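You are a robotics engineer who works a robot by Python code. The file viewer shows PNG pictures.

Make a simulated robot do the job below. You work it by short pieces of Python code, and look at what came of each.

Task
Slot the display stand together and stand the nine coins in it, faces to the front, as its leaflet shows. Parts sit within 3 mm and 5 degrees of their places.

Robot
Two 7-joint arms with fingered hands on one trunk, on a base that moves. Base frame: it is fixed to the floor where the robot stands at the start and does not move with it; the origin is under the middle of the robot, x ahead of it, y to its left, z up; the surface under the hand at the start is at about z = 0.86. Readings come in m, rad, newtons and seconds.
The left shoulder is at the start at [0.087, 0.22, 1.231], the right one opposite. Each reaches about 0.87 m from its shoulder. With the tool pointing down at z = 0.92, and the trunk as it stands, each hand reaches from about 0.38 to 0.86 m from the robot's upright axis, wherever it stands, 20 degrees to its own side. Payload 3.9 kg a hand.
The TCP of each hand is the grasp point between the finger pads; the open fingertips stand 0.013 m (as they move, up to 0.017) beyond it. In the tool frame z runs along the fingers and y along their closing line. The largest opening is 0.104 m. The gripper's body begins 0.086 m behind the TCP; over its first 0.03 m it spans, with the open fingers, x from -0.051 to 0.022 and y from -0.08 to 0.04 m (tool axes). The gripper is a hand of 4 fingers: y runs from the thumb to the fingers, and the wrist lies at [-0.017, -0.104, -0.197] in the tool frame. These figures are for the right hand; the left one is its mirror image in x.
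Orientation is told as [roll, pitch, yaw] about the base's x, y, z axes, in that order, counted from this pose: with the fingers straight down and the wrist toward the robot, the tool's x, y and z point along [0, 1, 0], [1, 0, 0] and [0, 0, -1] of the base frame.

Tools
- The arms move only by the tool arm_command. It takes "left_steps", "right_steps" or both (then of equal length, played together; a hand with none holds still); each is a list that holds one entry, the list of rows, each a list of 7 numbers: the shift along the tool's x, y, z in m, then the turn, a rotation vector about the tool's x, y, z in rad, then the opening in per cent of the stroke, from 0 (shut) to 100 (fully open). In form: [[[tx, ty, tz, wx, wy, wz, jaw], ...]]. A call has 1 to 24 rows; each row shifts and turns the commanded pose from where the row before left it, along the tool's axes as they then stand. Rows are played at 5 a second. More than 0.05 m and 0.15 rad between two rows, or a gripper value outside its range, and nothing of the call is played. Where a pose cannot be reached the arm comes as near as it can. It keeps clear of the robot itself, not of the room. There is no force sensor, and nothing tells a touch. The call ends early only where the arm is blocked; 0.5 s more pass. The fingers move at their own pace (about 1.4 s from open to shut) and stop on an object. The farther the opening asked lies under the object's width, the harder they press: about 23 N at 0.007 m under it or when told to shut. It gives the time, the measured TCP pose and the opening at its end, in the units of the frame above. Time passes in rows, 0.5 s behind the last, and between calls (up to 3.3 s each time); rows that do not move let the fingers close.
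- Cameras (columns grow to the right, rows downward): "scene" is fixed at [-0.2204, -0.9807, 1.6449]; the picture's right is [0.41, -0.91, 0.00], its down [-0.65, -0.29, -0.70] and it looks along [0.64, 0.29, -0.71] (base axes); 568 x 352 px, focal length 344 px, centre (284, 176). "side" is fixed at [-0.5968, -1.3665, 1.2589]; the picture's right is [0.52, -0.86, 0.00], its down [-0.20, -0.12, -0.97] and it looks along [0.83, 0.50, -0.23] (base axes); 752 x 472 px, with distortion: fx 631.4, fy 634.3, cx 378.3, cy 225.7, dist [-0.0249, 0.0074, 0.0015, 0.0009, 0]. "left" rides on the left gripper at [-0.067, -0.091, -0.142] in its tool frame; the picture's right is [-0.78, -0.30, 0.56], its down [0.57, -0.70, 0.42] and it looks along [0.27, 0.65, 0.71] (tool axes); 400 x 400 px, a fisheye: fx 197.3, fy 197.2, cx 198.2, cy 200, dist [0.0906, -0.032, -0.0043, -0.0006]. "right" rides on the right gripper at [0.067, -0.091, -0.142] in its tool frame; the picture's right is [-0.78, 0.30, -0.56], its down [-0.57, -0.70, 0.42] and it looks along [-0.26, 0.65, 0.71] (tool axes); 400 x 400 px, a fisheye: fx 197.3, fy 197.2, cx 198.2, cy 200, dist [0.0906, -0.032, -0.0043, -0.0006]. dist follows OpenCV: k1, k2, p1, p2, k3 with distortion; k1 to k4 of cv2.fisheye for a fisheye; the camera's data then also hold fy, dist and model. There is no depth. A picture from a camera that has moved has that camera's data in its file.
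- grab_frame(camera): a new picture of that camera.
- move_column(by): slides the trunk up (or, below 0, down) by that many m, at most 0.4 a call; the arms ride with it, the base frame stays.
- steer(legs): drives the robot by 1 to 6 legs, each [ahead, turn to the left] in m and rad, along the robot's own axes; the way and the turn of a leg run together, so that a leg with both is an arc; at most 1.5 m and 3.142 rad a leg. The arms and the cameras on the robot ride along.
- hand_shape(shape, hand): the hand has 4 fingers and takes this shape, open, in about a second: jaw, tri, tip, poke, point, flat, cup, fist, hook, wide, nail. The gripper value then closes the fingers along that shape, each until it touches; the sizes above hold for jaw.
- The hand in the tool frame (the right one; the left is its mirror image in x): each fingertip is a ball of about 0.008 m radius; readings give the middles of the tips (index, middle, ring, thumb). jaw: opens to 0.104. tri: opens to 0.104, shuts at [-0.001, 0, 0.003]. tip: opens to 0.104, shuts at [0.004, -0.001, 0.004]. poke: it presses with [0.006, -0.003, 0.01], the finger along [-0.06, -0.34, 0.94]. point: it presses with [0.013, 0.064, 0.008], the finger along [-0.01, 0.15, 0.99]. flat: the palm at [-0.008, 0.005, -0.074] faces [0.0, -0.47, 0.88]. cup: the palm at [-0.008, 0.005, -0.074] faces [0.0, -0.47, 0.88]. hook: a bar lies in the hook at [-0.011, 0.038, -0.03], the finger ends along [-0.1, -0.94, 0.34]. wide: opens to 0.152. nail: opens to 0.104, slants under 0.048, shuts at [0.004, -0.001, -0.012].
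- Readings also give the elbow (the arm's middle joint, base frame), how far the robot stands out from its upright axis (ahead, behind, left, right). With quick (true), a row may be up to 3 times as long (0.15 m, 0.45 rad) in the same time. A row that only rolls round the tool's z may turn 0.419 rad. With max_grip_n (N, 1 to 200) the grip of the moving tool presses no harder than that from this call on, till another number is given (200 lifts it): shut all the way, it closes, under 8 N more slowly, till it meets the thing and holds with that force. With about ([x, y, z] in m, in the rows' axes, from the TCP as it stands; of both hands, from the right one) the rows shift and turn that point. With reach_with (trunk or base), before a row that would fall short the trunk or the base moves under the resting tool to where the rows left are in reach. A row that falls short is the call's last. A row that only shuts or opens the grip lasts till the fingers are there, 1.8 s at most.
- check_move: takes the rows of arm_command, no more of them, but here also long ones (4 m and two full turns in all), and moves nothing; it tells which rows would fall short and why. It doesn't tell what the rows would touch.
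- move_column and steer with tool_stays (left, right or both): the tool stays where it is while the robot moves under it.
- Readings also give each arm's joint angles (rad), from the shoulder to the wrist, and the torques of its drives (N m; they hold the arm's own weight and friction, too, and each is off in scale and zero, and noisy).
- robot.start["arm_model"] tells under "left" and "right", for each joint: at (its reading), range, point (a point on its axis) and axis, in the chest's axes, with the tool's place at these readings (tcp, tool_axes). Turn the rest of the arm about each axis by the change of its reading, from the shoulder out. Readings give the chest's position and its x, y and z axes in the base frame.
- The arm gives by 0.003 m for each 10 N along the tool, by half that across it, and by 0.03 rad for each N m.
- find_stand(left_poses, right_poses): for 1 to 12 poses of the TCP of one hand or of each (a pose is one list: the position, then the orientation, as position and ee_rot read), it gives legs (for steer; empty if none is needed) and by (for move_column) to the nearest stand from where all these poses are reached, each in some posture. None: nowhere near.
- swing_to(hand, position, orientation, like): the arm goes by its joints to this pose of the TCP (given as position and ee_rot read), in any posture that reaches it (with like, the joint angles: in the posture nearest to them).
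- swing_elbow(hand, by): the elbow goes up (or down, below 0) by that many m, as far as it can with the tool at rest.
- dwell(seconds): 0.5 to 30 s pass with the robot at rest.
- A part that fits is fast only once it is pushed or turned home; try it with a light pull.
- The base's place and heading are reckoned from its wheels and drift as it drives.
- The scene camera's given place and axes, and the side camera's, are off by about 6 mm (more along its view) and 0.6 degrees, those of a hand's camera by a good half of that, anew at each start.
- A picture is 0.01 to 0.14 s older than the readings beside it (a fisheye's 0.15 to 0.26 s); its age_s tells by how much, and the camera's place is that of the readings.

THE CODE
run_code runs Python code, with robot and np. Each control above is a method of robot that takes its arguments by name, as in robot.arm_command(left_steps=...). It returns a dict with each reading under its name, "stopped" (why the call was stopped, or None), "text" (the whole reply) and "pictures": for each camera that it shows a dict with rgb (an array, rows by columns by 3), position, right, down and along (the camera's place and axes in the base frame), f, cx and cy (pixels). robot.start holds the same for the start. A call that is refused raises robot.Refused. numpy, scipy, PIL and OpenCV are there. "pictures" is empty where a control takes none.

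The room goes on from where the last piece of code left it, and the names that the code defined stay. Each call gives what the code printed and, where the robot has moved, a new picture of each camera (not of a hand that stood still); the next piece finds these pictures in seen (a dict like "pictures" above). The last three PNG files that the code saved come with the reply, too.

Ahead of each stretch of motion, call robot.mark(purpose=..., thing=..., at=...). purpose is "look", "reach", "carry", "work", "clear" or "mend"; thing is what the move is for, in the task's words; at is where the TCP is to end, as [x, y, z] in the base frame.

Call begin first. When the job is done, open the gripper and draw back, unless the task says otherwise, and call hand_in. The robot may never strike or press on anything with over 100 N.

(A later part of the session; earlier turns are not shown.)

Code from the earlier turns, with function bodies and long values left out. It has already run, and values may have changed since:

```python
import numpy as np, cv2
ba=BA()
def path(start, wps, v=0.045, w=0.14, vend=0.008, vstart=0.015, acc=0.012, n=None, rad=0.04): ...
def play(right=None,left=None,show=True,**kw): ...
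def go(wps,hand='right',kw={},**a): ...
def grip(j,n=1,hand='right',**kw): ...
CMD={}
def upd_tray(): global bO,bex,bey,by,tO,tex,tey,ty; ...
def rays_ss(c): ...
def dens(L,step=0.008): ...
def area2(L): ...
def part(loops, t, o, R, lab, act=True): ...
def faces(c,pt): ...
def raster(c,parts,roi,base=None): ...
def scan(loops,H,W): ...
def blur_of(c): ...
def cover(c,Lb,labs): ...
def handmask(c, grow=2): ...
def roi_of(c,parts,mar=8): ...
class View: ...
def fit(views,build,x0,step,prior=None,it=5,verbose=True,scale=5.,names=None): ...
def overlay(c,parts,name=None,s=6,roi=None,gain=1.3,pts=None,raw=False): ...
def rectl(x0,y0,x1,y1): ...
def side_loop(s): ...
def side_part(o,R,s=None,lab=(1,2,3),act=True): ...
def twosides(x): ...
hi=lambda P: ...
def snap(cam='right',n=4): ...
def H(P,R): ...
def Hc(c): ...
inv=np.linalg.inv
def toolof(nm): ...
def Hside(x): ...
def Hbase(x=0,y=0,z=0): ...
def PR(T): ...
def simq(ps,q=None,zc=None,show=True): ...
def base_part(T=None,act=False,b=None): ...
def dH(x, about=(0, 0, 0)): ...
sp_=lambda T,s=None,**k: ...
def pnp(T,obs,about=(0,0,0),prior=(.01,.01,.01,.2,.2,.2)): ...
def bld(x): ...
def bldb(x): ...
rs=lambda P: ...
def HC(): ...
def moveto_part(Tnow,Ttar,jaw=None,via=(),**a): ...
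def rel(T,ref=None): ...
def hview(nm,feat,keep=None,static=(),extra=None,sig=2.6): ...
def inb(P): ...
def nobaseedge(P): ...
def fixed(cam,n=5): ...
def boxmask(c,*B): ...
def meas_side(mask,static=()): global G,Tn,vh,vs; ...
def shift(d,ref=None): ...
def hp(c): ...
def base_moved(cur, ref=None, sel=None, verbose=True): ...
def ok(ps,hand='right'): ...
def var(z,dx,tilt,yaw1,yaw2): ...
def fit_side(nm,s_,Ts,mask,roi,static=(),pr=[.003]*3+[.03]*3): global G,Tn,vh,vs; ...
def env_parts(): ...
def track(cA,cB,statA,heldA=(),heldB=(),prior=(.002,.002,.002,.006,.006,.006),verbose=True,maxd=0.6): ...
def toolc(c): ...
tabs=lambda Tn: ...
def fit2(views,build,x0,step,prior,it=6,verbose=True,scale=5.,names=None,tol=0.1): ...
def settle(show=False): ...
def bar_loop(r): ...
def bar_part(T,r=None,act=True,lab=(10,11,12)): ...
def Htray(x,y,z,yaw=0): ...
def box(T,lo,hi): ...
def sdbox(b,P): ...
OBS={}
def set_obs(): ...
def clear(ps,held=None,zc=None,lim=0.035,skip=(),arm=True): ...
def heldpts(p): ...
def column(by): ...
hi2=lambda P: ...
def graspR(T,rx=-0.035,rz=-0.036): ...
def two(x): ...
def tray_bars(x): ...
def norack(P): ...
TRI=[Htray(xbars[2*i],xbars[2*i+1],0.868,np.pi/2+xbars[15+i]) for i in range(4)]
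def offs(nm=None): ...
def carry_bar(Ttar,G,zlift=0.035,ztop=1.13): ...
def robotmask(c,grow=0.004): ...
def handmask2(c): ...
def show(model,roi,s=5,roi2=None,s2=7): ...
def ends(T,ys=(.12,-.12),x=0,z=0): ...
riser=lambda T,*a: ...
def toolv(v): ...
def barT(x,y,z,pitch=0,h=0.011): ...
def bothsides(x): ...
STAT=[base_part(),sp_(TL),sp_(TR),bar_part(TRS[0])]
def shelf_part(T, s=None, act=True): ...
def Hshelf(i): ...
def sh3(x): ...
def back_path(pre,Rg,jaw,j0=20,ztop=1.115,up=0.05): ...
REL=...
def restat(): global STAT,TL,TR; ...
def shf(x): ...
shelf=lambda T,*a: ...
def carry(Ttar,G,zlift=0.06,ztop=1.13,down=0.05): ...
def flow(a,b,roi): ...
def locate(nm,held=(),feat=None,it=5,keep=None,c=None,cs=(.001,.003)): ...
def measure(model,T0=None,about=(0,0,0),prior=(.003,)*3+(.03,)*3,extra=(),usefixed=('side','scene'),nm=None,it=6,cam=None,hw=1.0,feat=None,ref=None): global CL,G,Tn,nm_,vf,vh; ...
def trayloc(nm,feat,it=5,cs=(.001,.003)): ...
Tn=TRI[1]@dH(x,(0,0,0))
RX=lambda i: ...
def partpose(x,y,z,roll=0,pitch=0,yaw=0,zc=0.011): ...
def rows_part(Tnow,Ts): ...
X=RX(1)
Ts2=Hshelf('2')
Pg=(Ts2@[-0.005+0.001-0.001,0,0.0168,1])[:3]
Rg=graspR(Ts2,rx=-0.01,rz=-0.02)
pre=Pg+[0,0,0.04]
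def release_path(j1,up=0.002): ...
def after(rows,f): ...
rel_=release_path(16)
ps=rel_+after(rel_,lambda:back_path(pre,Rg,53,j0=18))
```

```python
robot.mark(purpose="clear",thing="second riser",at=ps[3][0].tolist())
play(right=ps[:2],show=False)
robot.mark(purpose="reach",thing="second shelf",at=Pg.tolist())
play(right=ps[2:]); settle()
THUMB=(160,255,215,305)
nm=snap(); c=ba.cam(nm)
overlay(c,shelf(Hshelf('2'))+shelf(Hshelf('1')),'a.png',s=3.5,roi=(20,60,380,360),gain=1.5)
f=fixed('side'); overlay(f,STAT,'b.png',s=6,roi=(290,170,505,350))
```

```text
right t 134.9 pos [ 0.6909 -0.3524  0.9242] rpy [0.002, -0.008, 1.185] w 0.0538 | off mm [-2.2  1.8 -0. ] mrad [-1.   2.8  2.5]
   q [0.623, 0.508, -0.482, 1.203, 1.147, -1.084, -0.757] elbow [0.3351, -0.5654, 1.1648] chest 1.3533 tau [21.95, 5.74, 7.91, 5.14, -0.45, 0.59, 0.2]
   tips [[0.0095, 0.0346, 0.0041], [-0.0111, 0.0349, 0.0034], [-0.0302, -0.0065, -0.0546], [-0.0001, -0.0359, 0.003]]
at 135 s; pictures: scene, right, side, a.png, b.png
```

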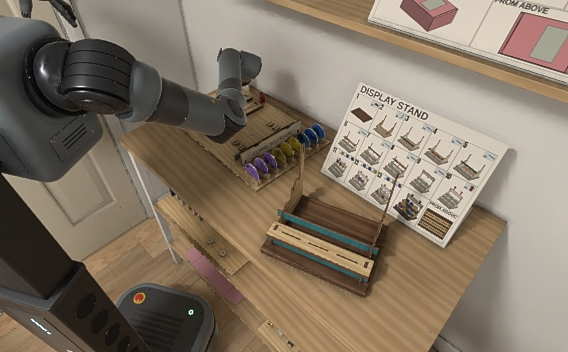

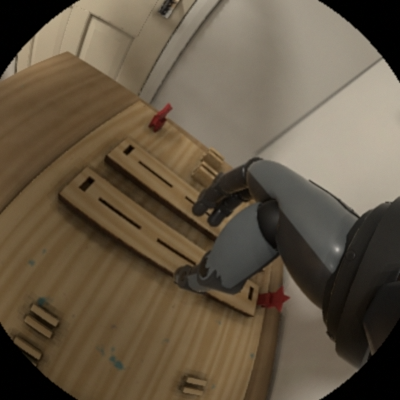

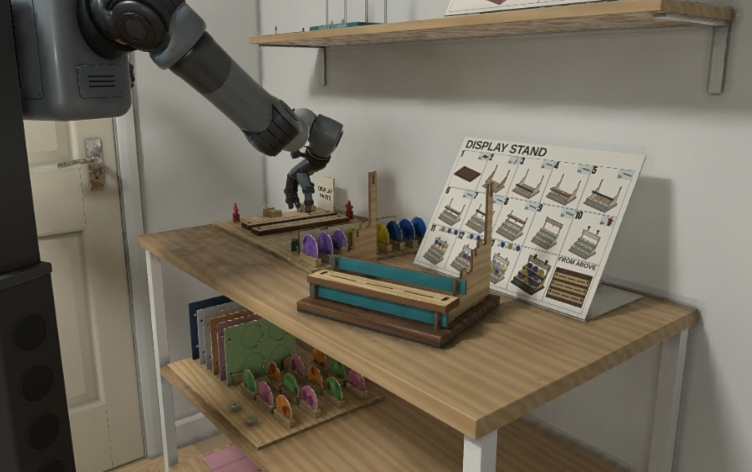

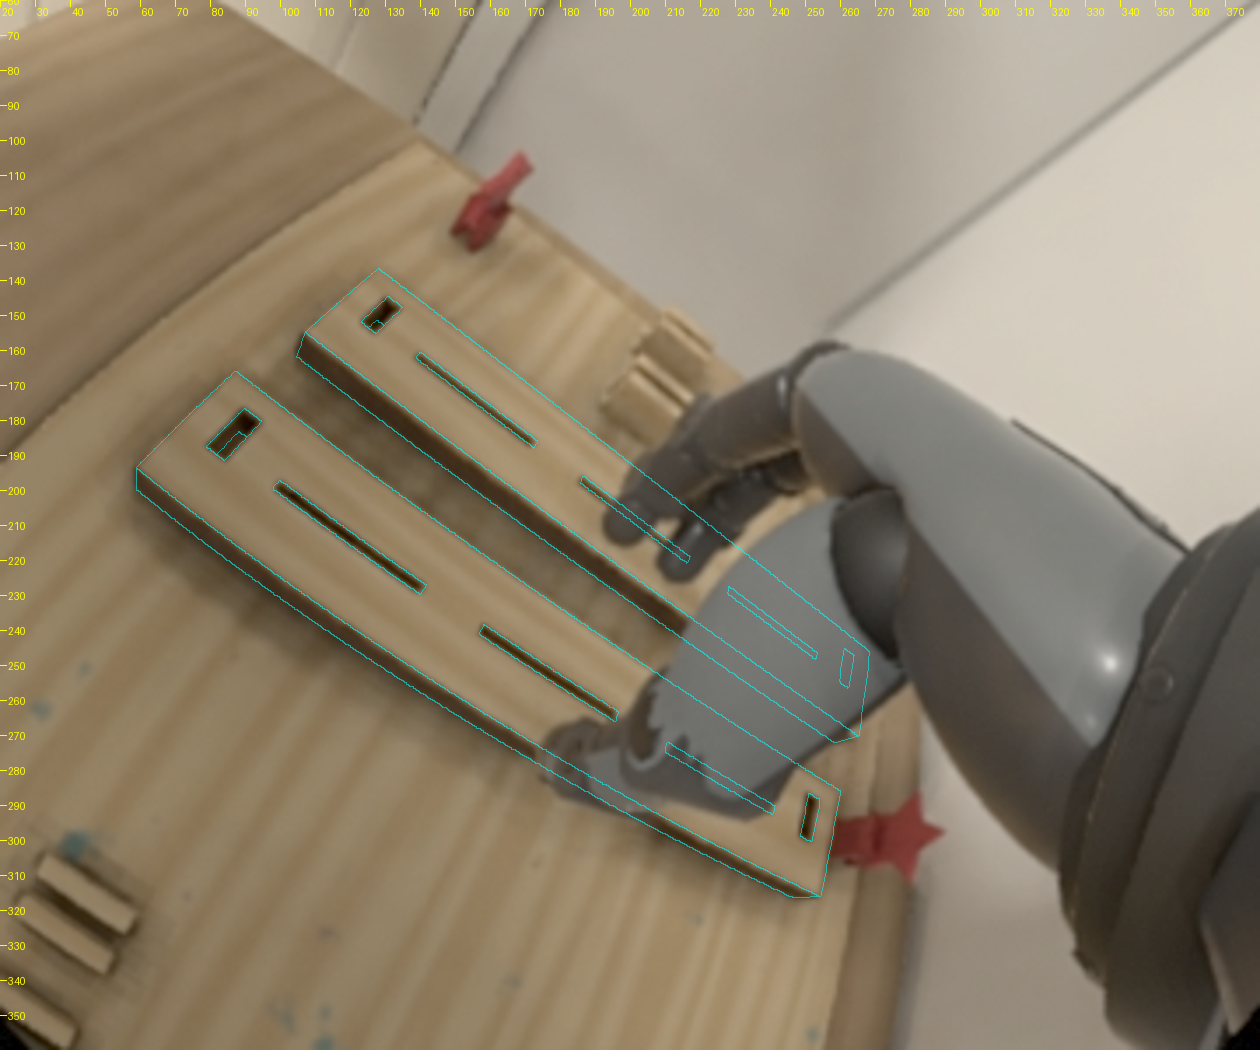

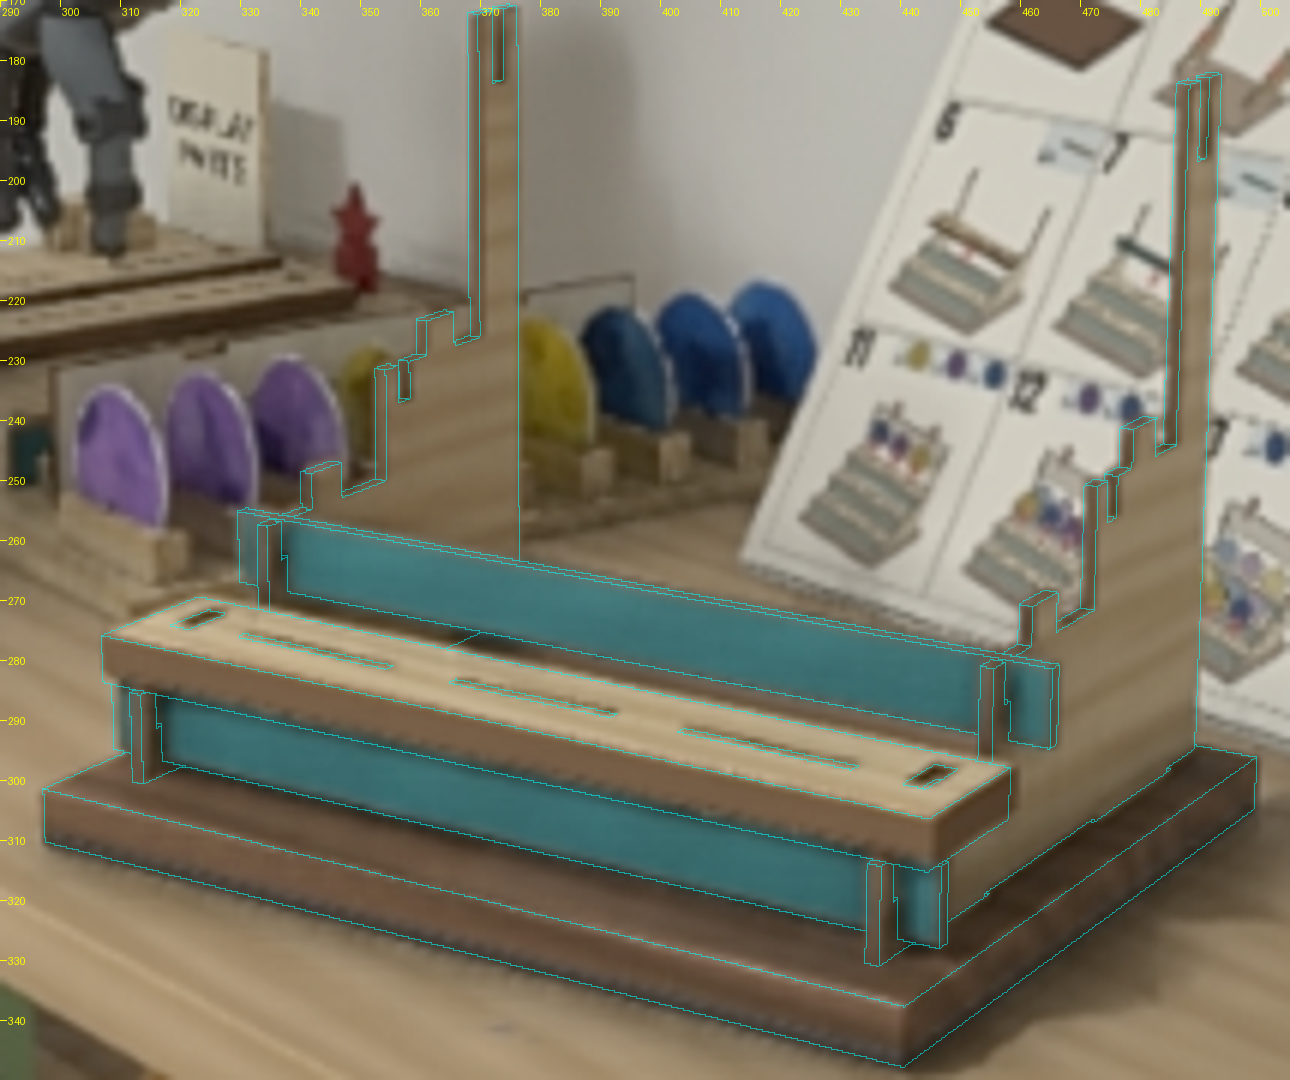

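```python
T1=Hshelf('1'); v=hview(nm,shelf(T1)); v.mask=handmask2(v.c); v.cs=[.001]*3+[.003]*3
x,sd=fit2([v],lambda x:shelf(Ts2@dH([x[0],x[1],0,0,0,x[2]])),np.zeros(3),[.0004,.0004,.003],[.0015,.001,.008],it=6)
Ts2n=Ts2@dH([x[0],x[1],0,0,0,x[2]]); c=v.c
def offs_in(c,T,Rg): 
    Q=H([0,0,0],Rg.T@T[:3,:3]); print('tool in part frame: seen',rel(toolc(c)@Q,T),' cmd',rel(HC()@Q,T)); return (inv(T)@toolc(c))[:3,3]-(inv(T)@HC())[:3,3]
e=offs_in(c,Ts2n,Rg); print(e*1e3, rel(T1,Ts2n))
overlay(c,shelf(Ts2n)+shelf(T1),'a.png',s=5,roi=(45,120,290,330),gain=1.5)
nm_sh2=nm
```

```text
it 4 rms [2.7] 0.48(0.08) -0.35(0.10) -1.14(0.76)
   cam [ 0.8 -0.6 -0.2 -0.3 -1.9 -2. ]
tool in part frame: seen [-3.35  1.62 58.61  2.7   5.84  2.4 ]  cmd [-5.48  0.34 56.8   0.    0.   -0.  ]
[2.1292 1.2738 1.8145] [72.3  -5.74  0.    0.    0.    1.22]
at 135 s; pictures: a.png
```

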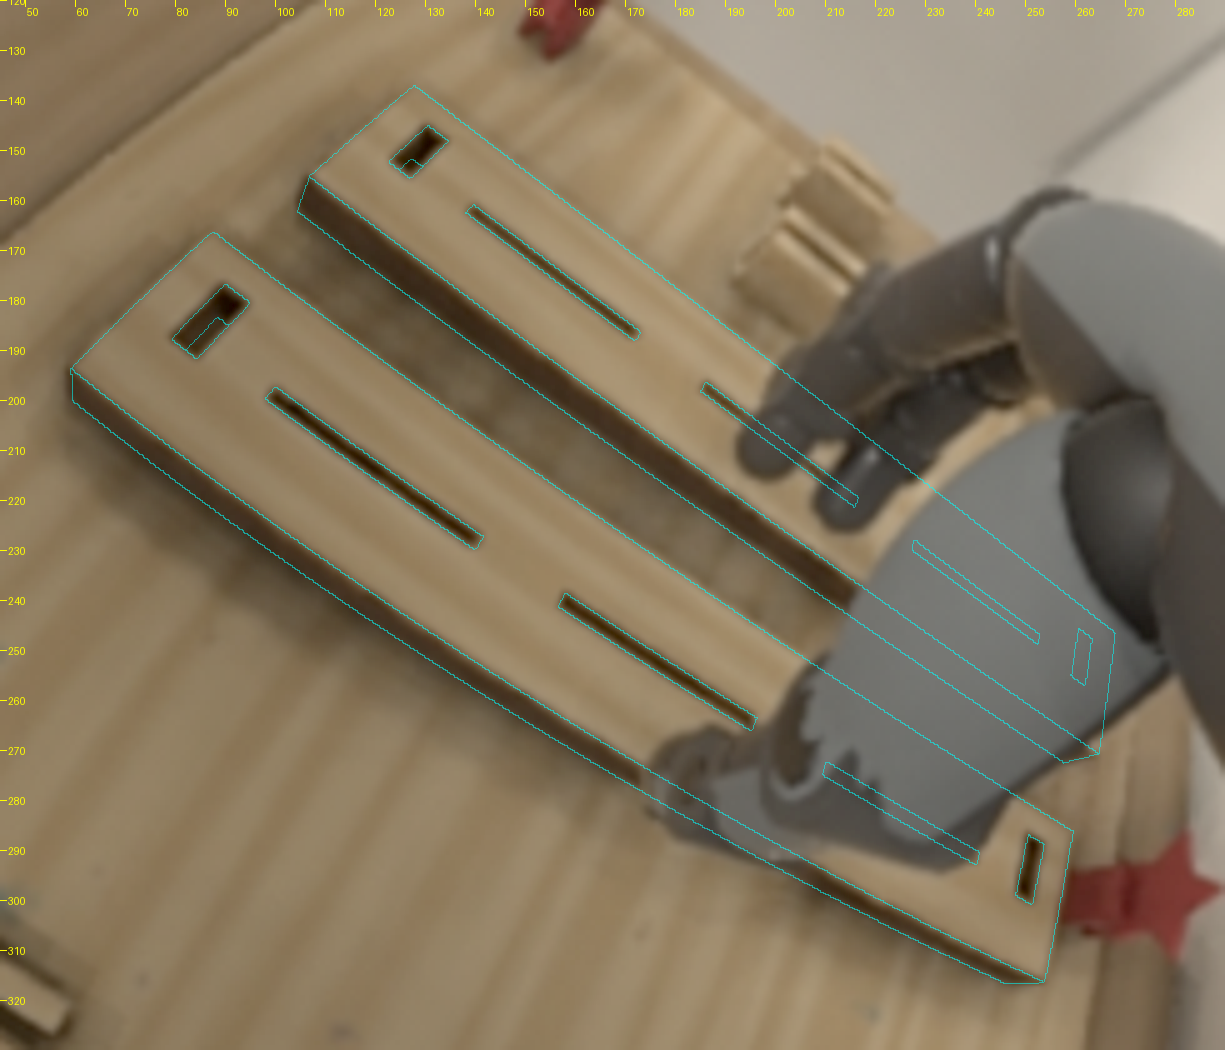

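```python
Pg=(Ts2n@[-0.0057-0.0018,-0.001,0.0166,1])[:3]
ps=path(CMD['right'],[(Pg+[0,0,0.014],Rg,53),(Pg,Rg,53)],v=0.015)
robot.mark(purpose="reach",thing="second shelf",at=Pg.tolist())
print(len(ps)); play(right=ps); settle()
nm=snap(); v=hview(nm,shelf(T1)+shelf(Ts2n)); v.mask=handmask2(v.c); v.cs=[.001]*3+[.003]*3
fit2([v],lambda x:[],np.zeros(0),np.zeros(0),np.zeros(0),it=5); c=v.c
e=offs_in(c,Ts2n,Rg); print(e*1e3)
overlay(c,shelf(Ts2n)+shelf(T1),'a.png',s=5,roi=(45,100,300,330),gain=1.5)
```

```text
3
right t 136.5 pos [ 0.6916 -0.3553  0.8832] rpy [0.001, -0.007, 1.186] w 0.0538 | off mm [-1.9  1.3 -0.8] mrad [-2.3  2.2  3.5]
   q [0.632, 0.457, -0.496, 1.066, 1.166, -1.014, -0.857] elbow [0.3364, -0.5484, 1.1599] chest 1.3533 tau [22.39, 4.9, 6.81, 4.98, -0.41, 0.52, 0.19]
   tips [[0.0095, 0.0346, 0.0041], [-0.0111, 0.0349, 0.0034], [-0.0302, -0.0065, -0.0546], [-0.0001, -0.0359, 0.003]]
it 5 rms [2.6] 
   cam [ 2.2  0.1 -0.4 -1.4 -3.  -0.4]
tool in part frame: seen [-6.12  1.29 17.29  4.    6.    2.77]  cmd [-7.5 -1.  16.6 -0.  -0.  -0. ]
[1.3776 2.2923 0.6855]
at 137 s; pictures: scene, right, side, a.png
```

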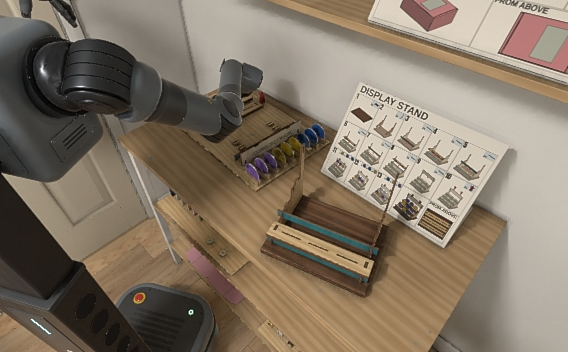

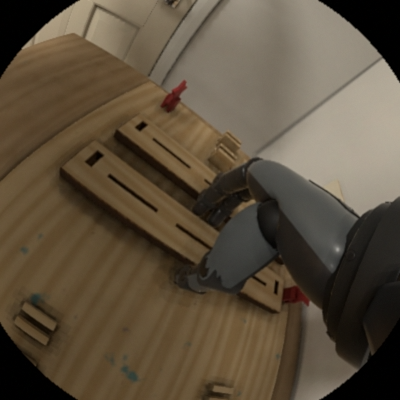

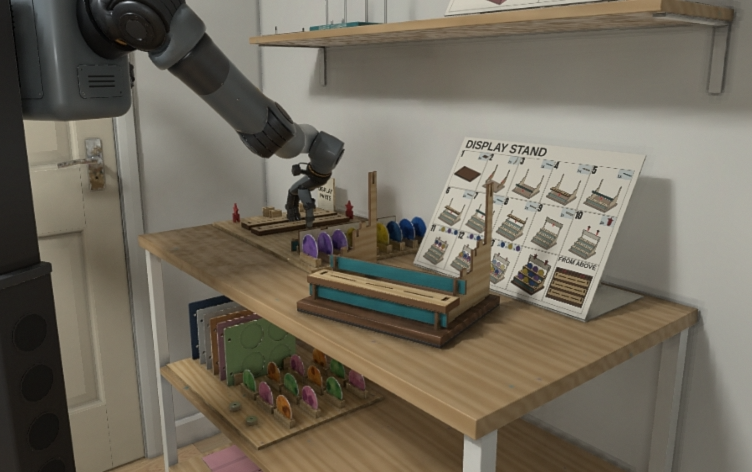

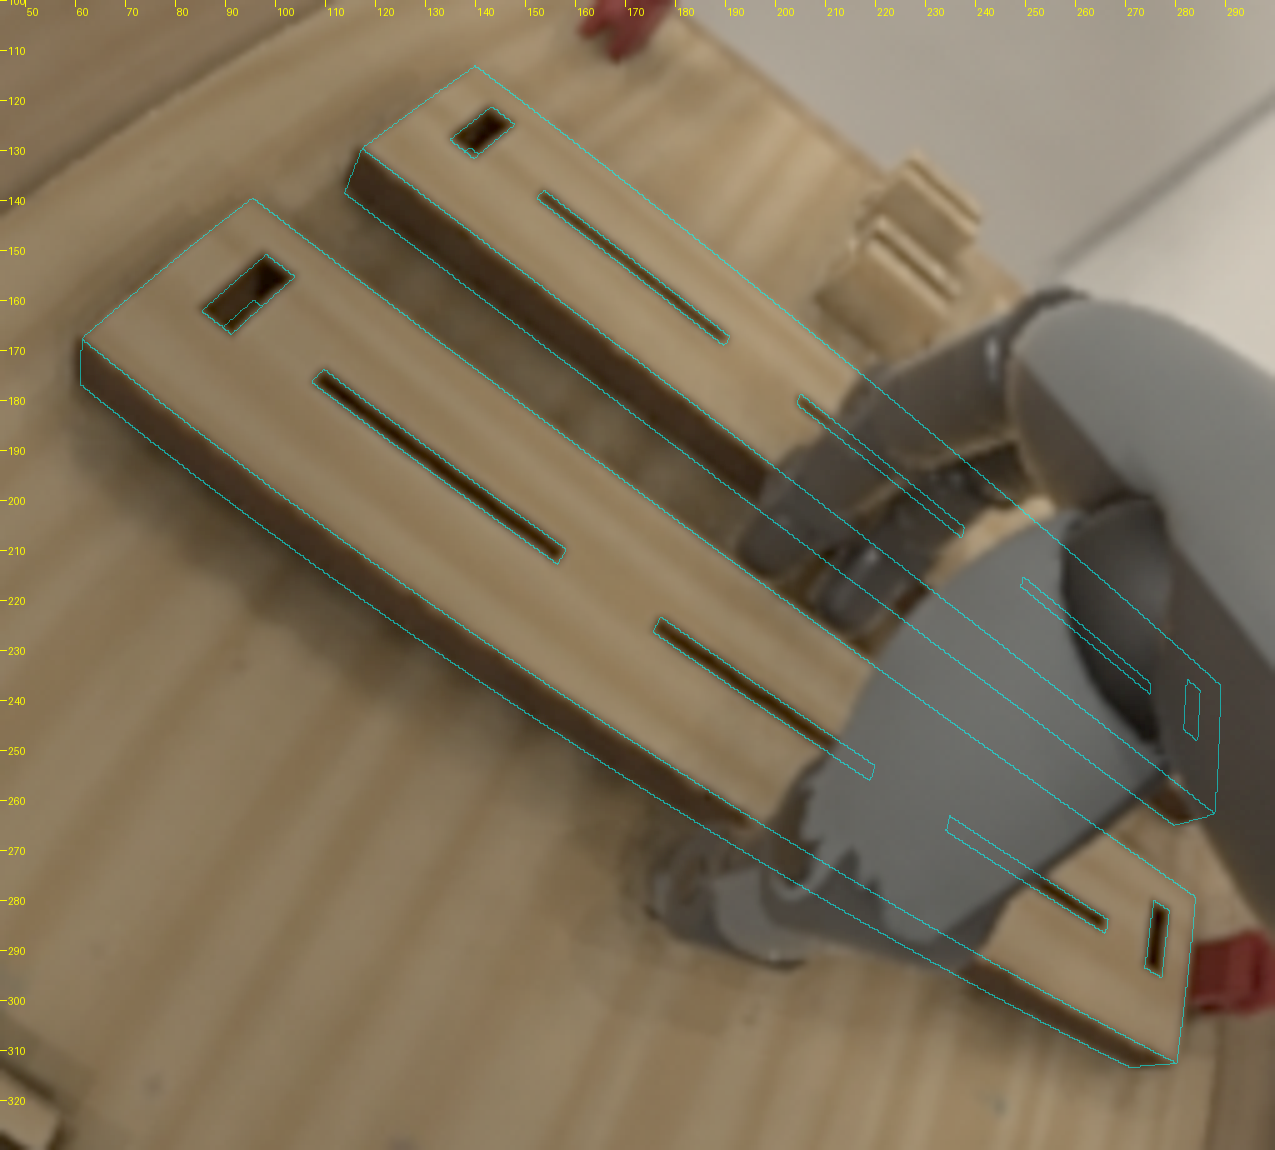

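```python
Pg=shift([0.6,-0.6,-1.7],Ts2n[:3,:3])
robot.mark(purpose="reach",thing="second shelf",at=Pg.tolist())
play(right=[(Pg,Rg,50),(Pg,Rg,30)]); settle()
THUMB=(168,255,215,296)
nm=snap(); v=hview(nm,shelf(T1)); v.mask=handmask2(v.c); v.cs=[.001]*3+[.003]*3
x,sd=fit2([v],lambda x:shelf(Ts2n@dH(x)),np.zeros(6),[.0004]*3+[.003]*3,[.0015,.001,.0005,.003,.02,.015],it=6)
Tn=Ts2n@dH(x); G=inv(toolc(v.c))@Tn; print(np.round(G,4))
overlay(v.c,shelf(Tn)+shelf(T1),'a.png',s=5,roi=(45,100,300,330),gain=1.5)
TX2=-0.0600+0.0604
Tt_=Hbase(TX2,-0.0002,0.0619+0.011+0.008)
ps=path(CMD['right'],carry(Tt_,G,zlift=0.06))
OBS['star2']=box(Htray(0,0,0),[.318,-.205,.86],[.334,-.169,.922])
clear(ps,heldpts(shelf(G)[0]))
```

```text
right t 138.3 pos [ 0.6921 -0.3531  0.8822] rpy [0.001, -0.007, 1.184] w 0.0393 | off mm [-2.2  3.1 -0.1] mrad [-2.3  2.2  1.5]
   q [0.637, 0.454, -0.496, 1.052, 1.169, -1.011, -0.864] elbow [0.3389, -0.5477, 1.1575] chest 1.3534 tau [22.92, 4.61, 6.76, 4.71, -0.4, 0.47, 0.17]
   tips [[0.0081, 0.0293, 0.004], [-0.0102, 0.0291, 0.0039], [-0.0297, -0.0068, -0.0599], [0.0005, -0.0285, 0.0028]]
it 6 rms [2.4] 0.31(0.20) -0.34(0.14) -0.24(0.23) -0.77(1.48) 6.93(2.72) 9.66(1.44)
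   cam [ 0.9 -0.4  0.3 -1.1 -4.1 -2.8]
[[-0.0158  0.9999  0.0039 -0.0009]
 [ 0.9998  0.0157  0.0099  0.0052]
 [ 0.0098  0.0041 -0.9999  0.016 ]
 [ 0.      0.      0.      1.    ]]
rows 21 near: {'hand/table': (16, 1), 'part/table': (12, 1), 'part/star2': (11, 1), 'wrist/wallshelf': (23, 8), 'part/postL': (34, 15), 'part/step3L': (13, 20), 'part/step3R': (13, 20), 'part/step2L': (8, 21), 'part/step2R': (8, 21), 'part/riser2': (19, 21), 'hand/riser2': (23, 21)}
   min wrist-shoulder 0.349 max 0.614
at 139 s; pictures: scene, right, side, a.png
```

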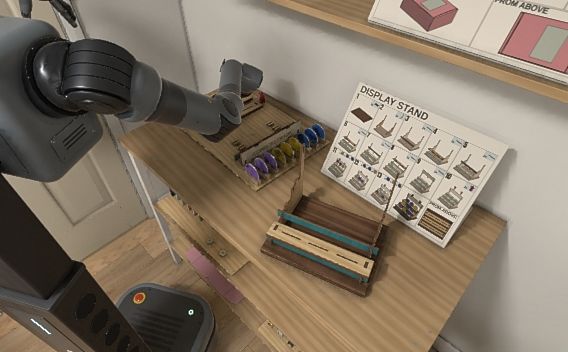

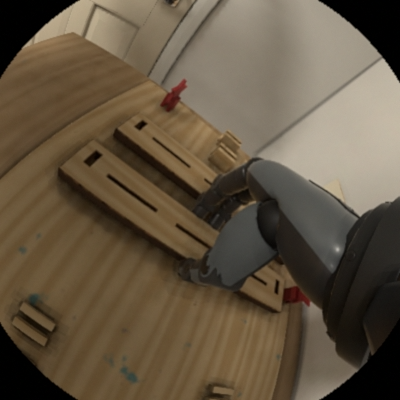

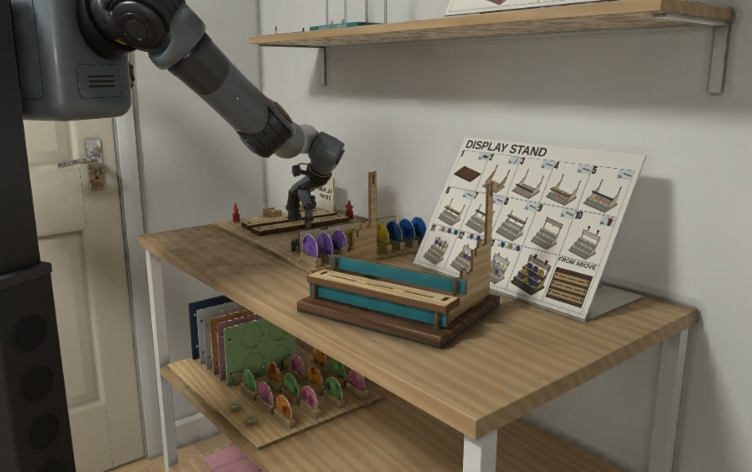

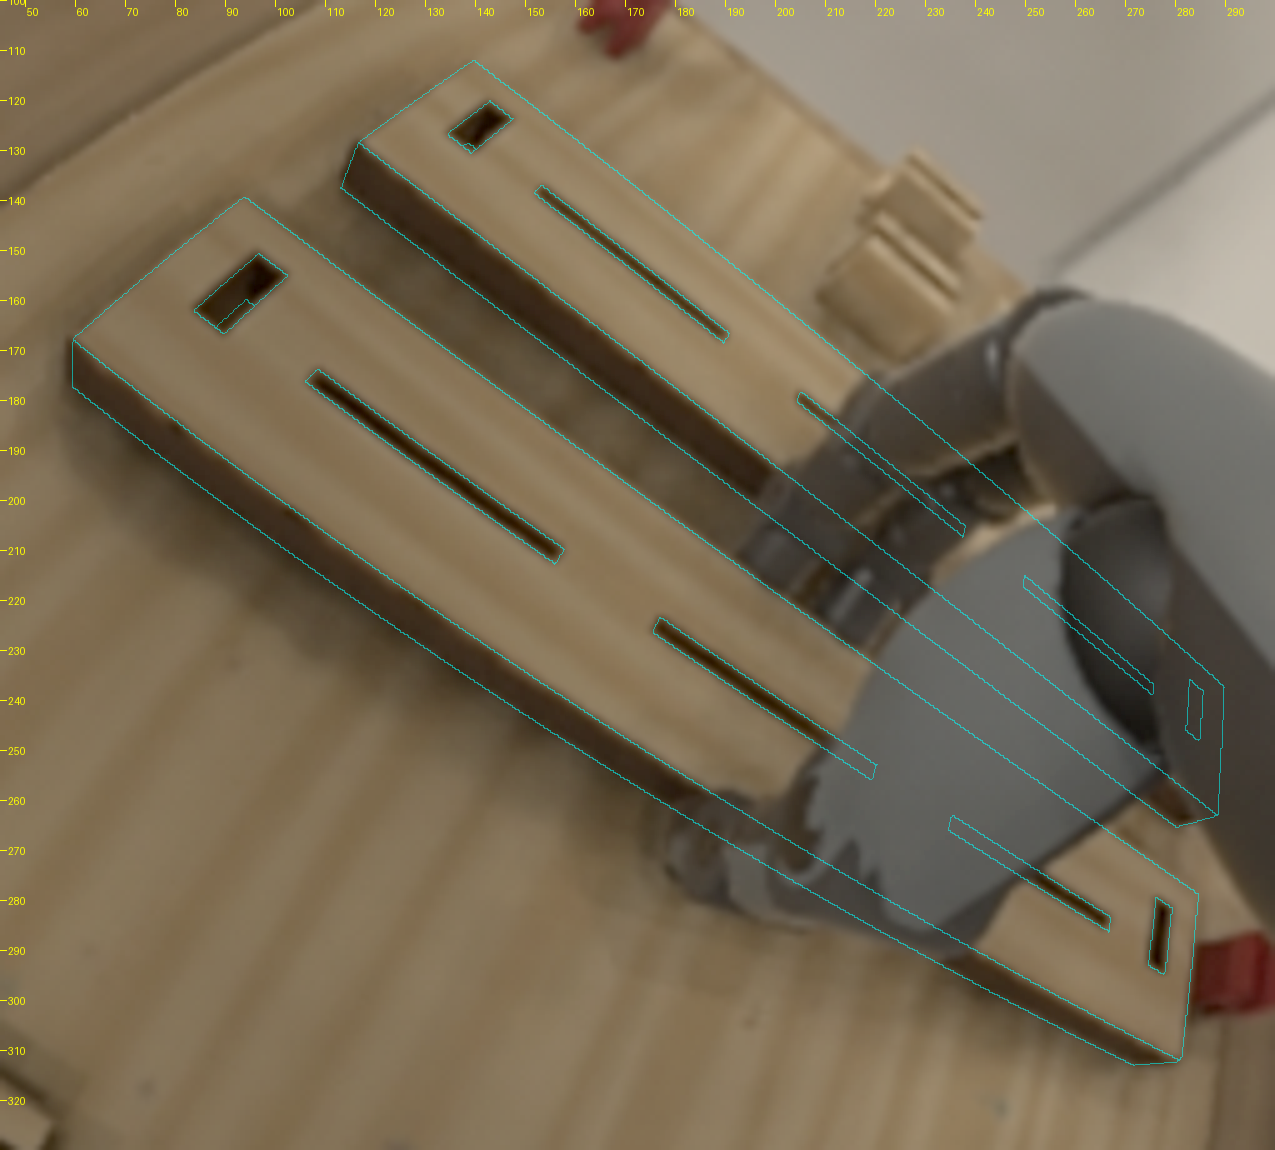

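```python
robot.mark(purpose="carry",thing="second shelf",at=ps[-1][0].tolist())
play(right=ps); settle()
x=measure(shelf); print(ends(Tn))
show(shelf,[(45,125,145,225),(220,250,305,335)],7.5,(295,200,480,345))
```

```text
right t 143.4 pos [ 0.3114 -0.8529  0.9759] rpy [0.005, -0.007, -0.037] w 0.0383 | off mm [-0.8  0.9  0.4] mrad [1.2 2.9 0.6]
   q [-0.733, 0.37, 0.86, 2.035, 1.126, -1.171, -0.534] elbow [-0.0527, -0.626, 1.1542] chest 1.3523 tau [-4.39, 8.91, 9.26, 5.13, -0.55, 0.72, 0.21]
   tips [[0.0081, 0.0293, 0.004], [-0.011, 0.0273, 0.0031], [-0.0302, -0.0051, -0.0648], [0.0005, -0.0285, 0.0028]]
it 4 rms [3.1] 
   cam [-0.1 -1.2 -0.1 -2.2 -2.7 -2. ]
pred [-1.06  2.25 82.38  2.13  7.38  1.33] tool-reading [0.7 0.8 0.5]
it 3 rms [3.1, 4.7, 4.0] -0.29(0.05) -0.28(0.04) 0.04(0.04) 1.78(0.42) -4.64(1.64) -0.98(0.39)
pose [-1.36  1.98 82.42  3.91  2.74  0.34]
[[-1.4, 122.0, 82.9], [-1.3, -118.0, 81.9]]
at 144 s; pictures: scene, right, side, a.png, b.png
```

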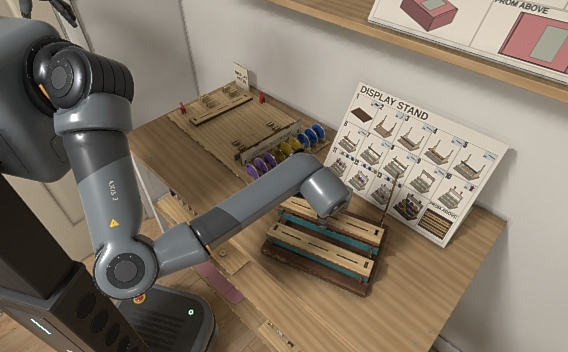

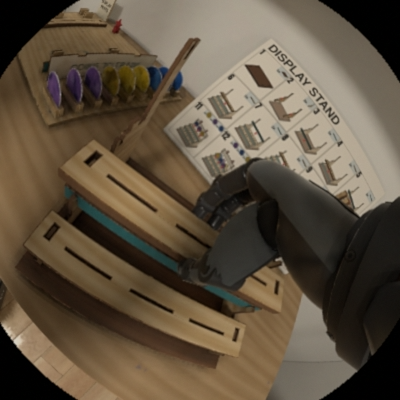

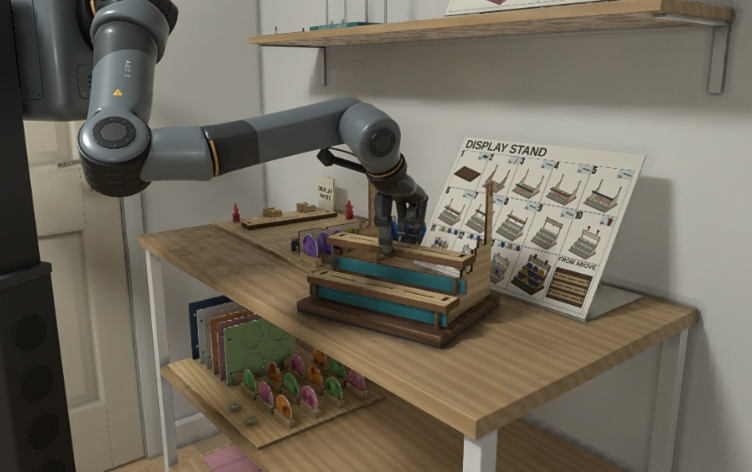

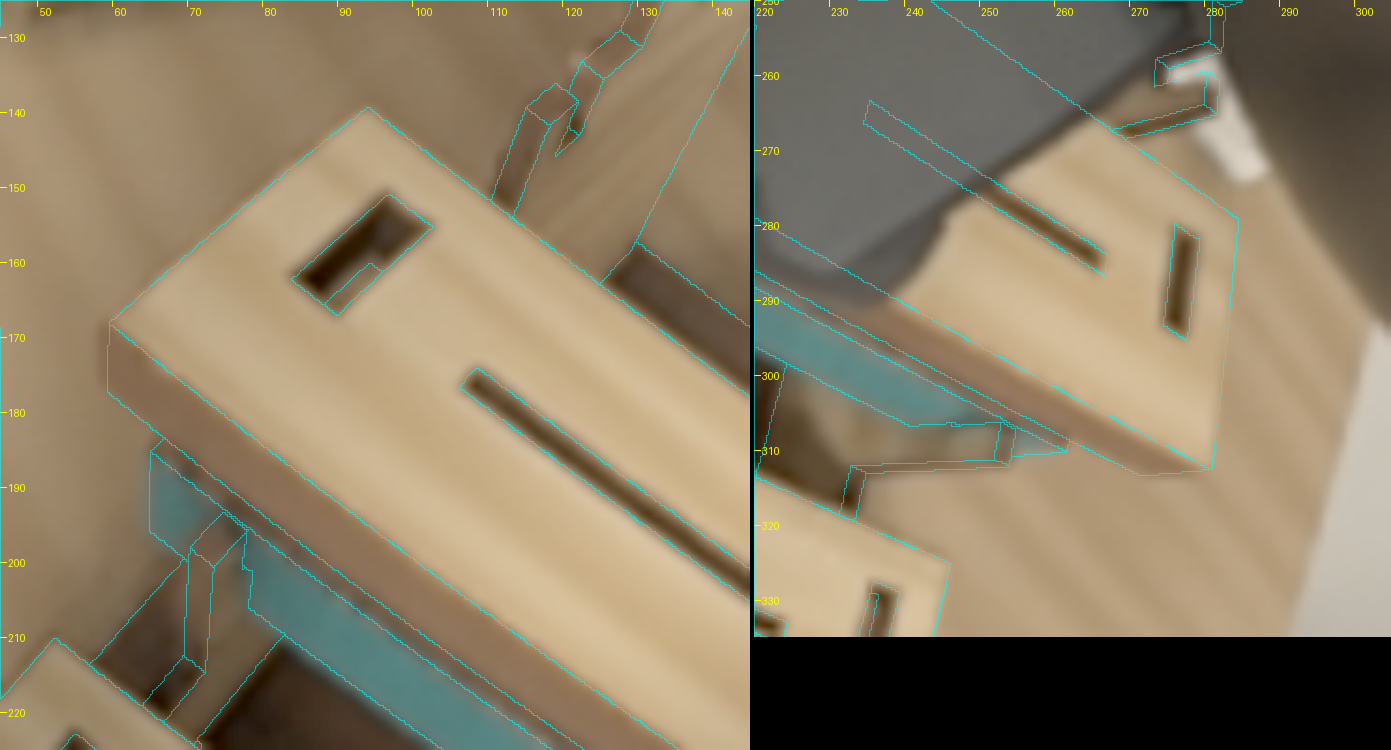

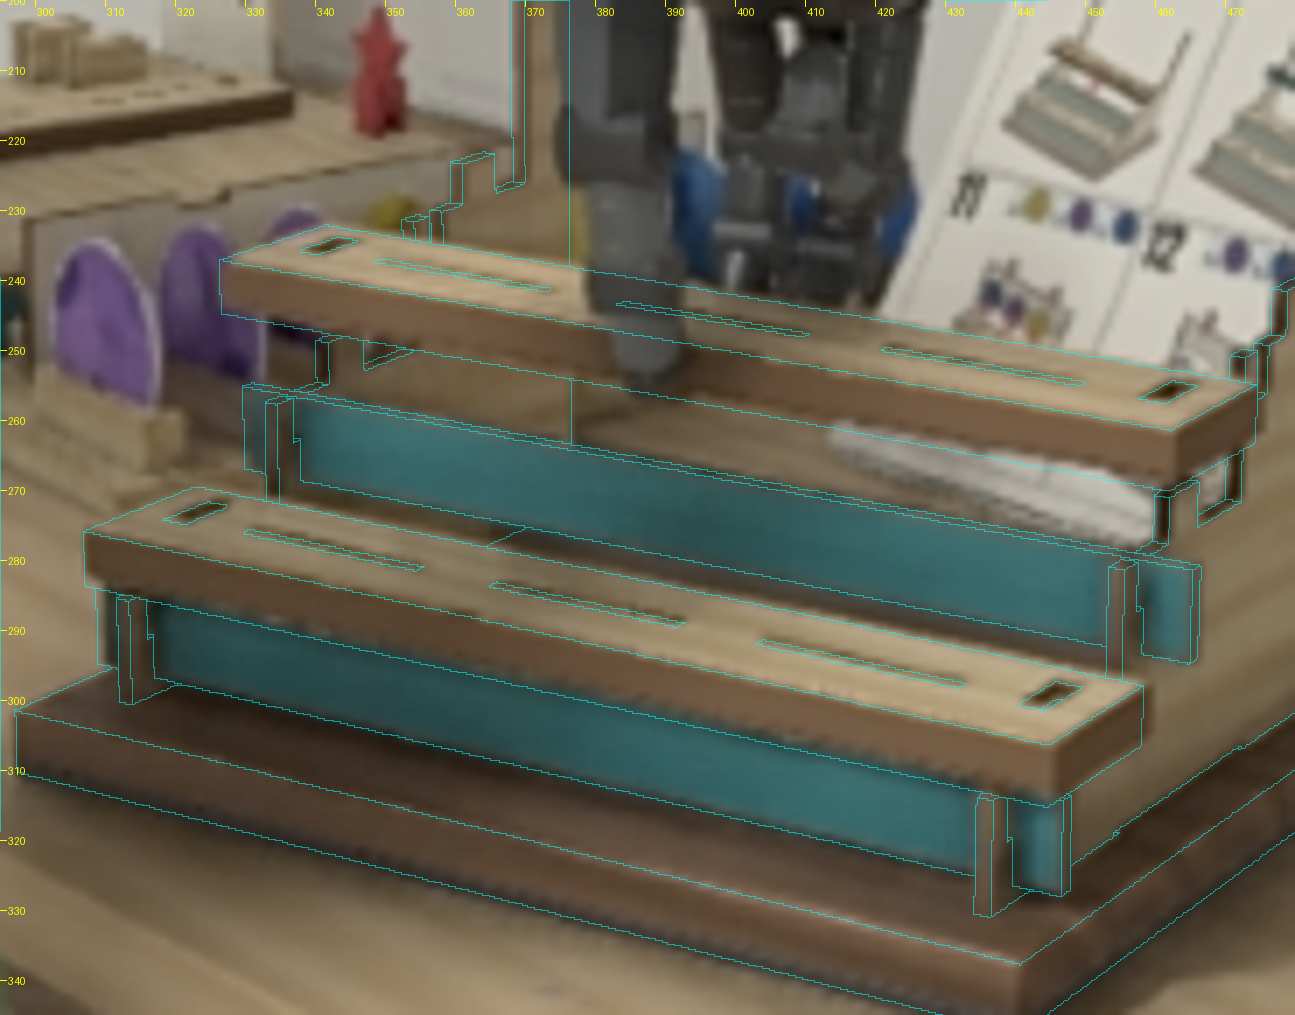

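```python
ps=moveto_part(Tn,Hbase(TX2+0.0002,-0.0008,0.0748),n=3)
robot.mark(purpose="carry",thing="second shelf",at=ps[-1][0].tolist())
play(right=ps); settle()
x=measure(shelf,ref=CL); print(ends(Tn))
show(shelf,[(45,125,145,225),(220,250,305,335)],7.5,(295,200,480,345))
```

```text
right t 144.9 pos [ 0.3124 -0.8546  0.9687] rpy [-0.002, -0.01, -0.038] w 0.0383 | off mm [-1.5  2.1  0.8] mrad [-1.9  2.7 -0.2]
   q [-0.723, 0.368, 0.85, 2.014, 1.114, -1.152, -0.548] elbow [-0.0472, -0.6219, 1.153] chest 1.3523 tau [-4.1, 9.76, 9.22, 4.76, -0.53, 0.74, 0.13]
   tips [[0.0081, 0.0293, 0.004], [-0.011, 0.0273, 0.0031], [-0.0302, -0.0051, -0.0648], [0.0005, -0.0285, 0.0028]]
track n 58331 corr 0.98 [ 0.22 -1.75  0.8  -2.23 -3.23  0.06] +- [0.02 0.02 0.02 0.11 0.13 0.07]
it 2 rms [3.1] 
   cam [ 0.  -0.   0.  -1.2 -0.4 -0.4]
pred [ 1.26 -1.04 74.86 -3.98  0.08  0.1 ] tool-reading [1.9 0.6 0.3]
it 2 rms [3.0, 4.6, 4.0] 0.01(0.04) -0.03(0.04) 0.04(0.04) 0.65(0.39) -2.96(1.64) 0.30(0.38)
pose [ 1.27 -1.07 74.91 -3.33 -2.88  0.41]
[[1.2, 118.9, 74.5], [1.3, -121.1, 75.3]]
at 145 s; pictures: scene, right, side, a.png, b.png
```

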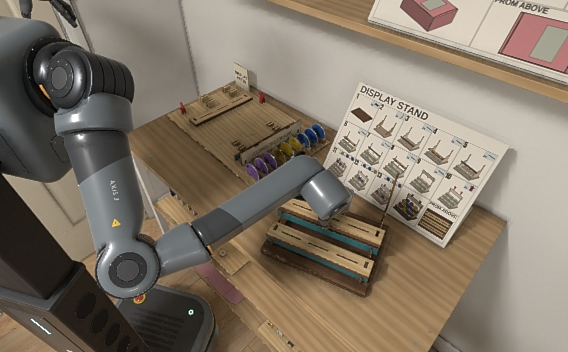

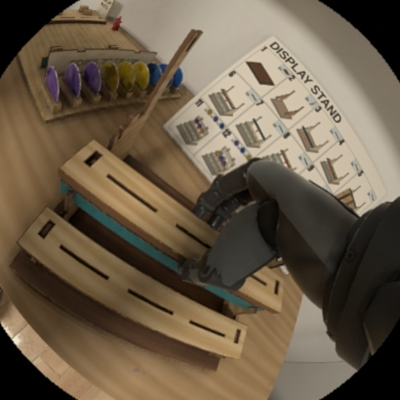

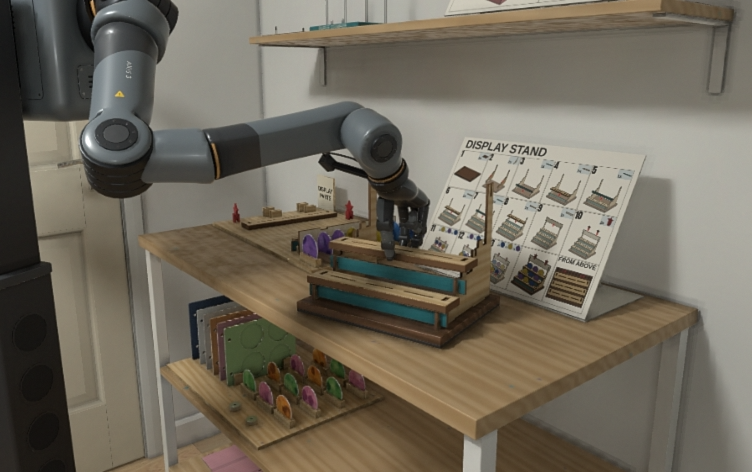

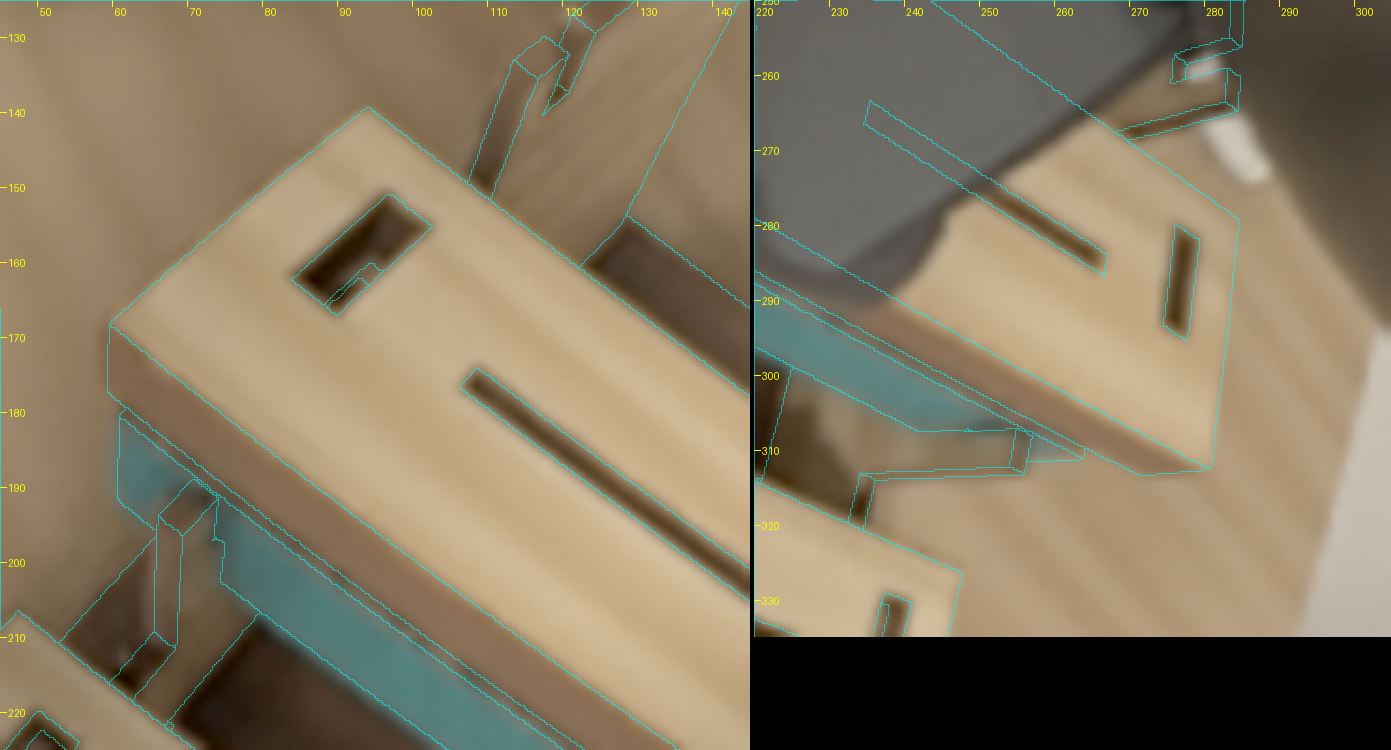

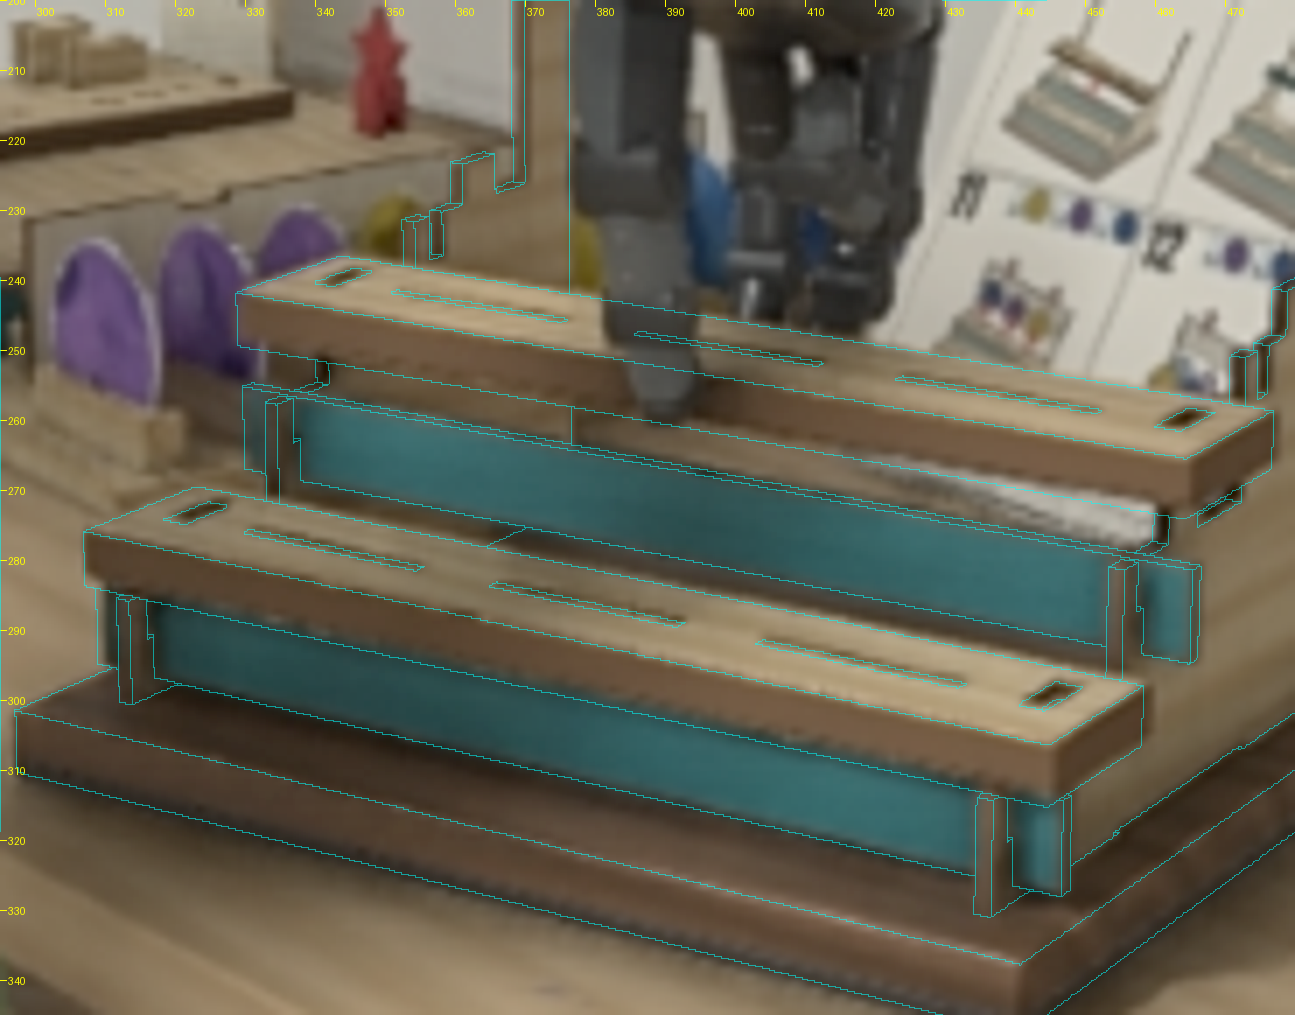

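```python
P,R,j=CMD['right']
ps=[(shift([-0.7,0.7,-1.2]),R,j),(shift([-0.7,0.7,-4.5]),R,j),(shift([-0.7,0.7,-8]),R,j)]
robot.mark(purpose="carry",thing="second shelf",at=ps[-1][0].tolist())
play(right=ps); settle()
x=measure(shelf,ref=CL); print(ends(Tn))
show(shelf,[(45,125,145,225),(220,250,305,335)],7.5,(295,200,480,345))
```

```text
right t 146.5 pos [ 0.3117 -0.8552  0.9666] rpy [-0.007, -0.014, -0.039] w 0.038 | off mm [-1.6  0.7  6.7] mrad [-7.  -1.1 -1.2]
   q [-0.719, 0.365, 0.843, 2.007, 1.108, -1.141, -0.555] elbow [-0.0501, -0.6239, 1.1484] chest 1.3532 tau [-4.1, 7.47, 5.18, 2.78, -0.25, 0.2, 0.09]
   tips [[0.0081, 0.0293, 0.004], [-0.011, 0.0273, 0.0031], [-0.0302, -0.0051, -0.0648], [0.0004, -0.0274, 0.0027]]
track n 60776 corr 0.98 [-0.1  -1.93  0.27 -3.54 -2.53 -0.62] +- [0.02 0.02 0.02 0.11 0.13 0.07]
it 2 rms [3.1] 
   cam [-0.2 -0.1  0.  -0.6  1.7 -1. ]
pred [ 0.44 -0.51 72.43 -9.19 -6.67 -2.38] tool-reading [1.6 1.3 0.5]
it 6 rms [3.5, 4.5, 3.7] -0.26(0.05) 0.29(0.05) 0.84(0.05) 12.52(0.47) -0.65(1.97) -22.89(0.48)
pose [  0.17  -0.21  73.26   3.41  -7.45 -25.23]
[[3.2, 119.7, 73.7], [-2.9, -120.2, 72.8]]
at 147 s; pictures: scene, side, a.png, b.png
```

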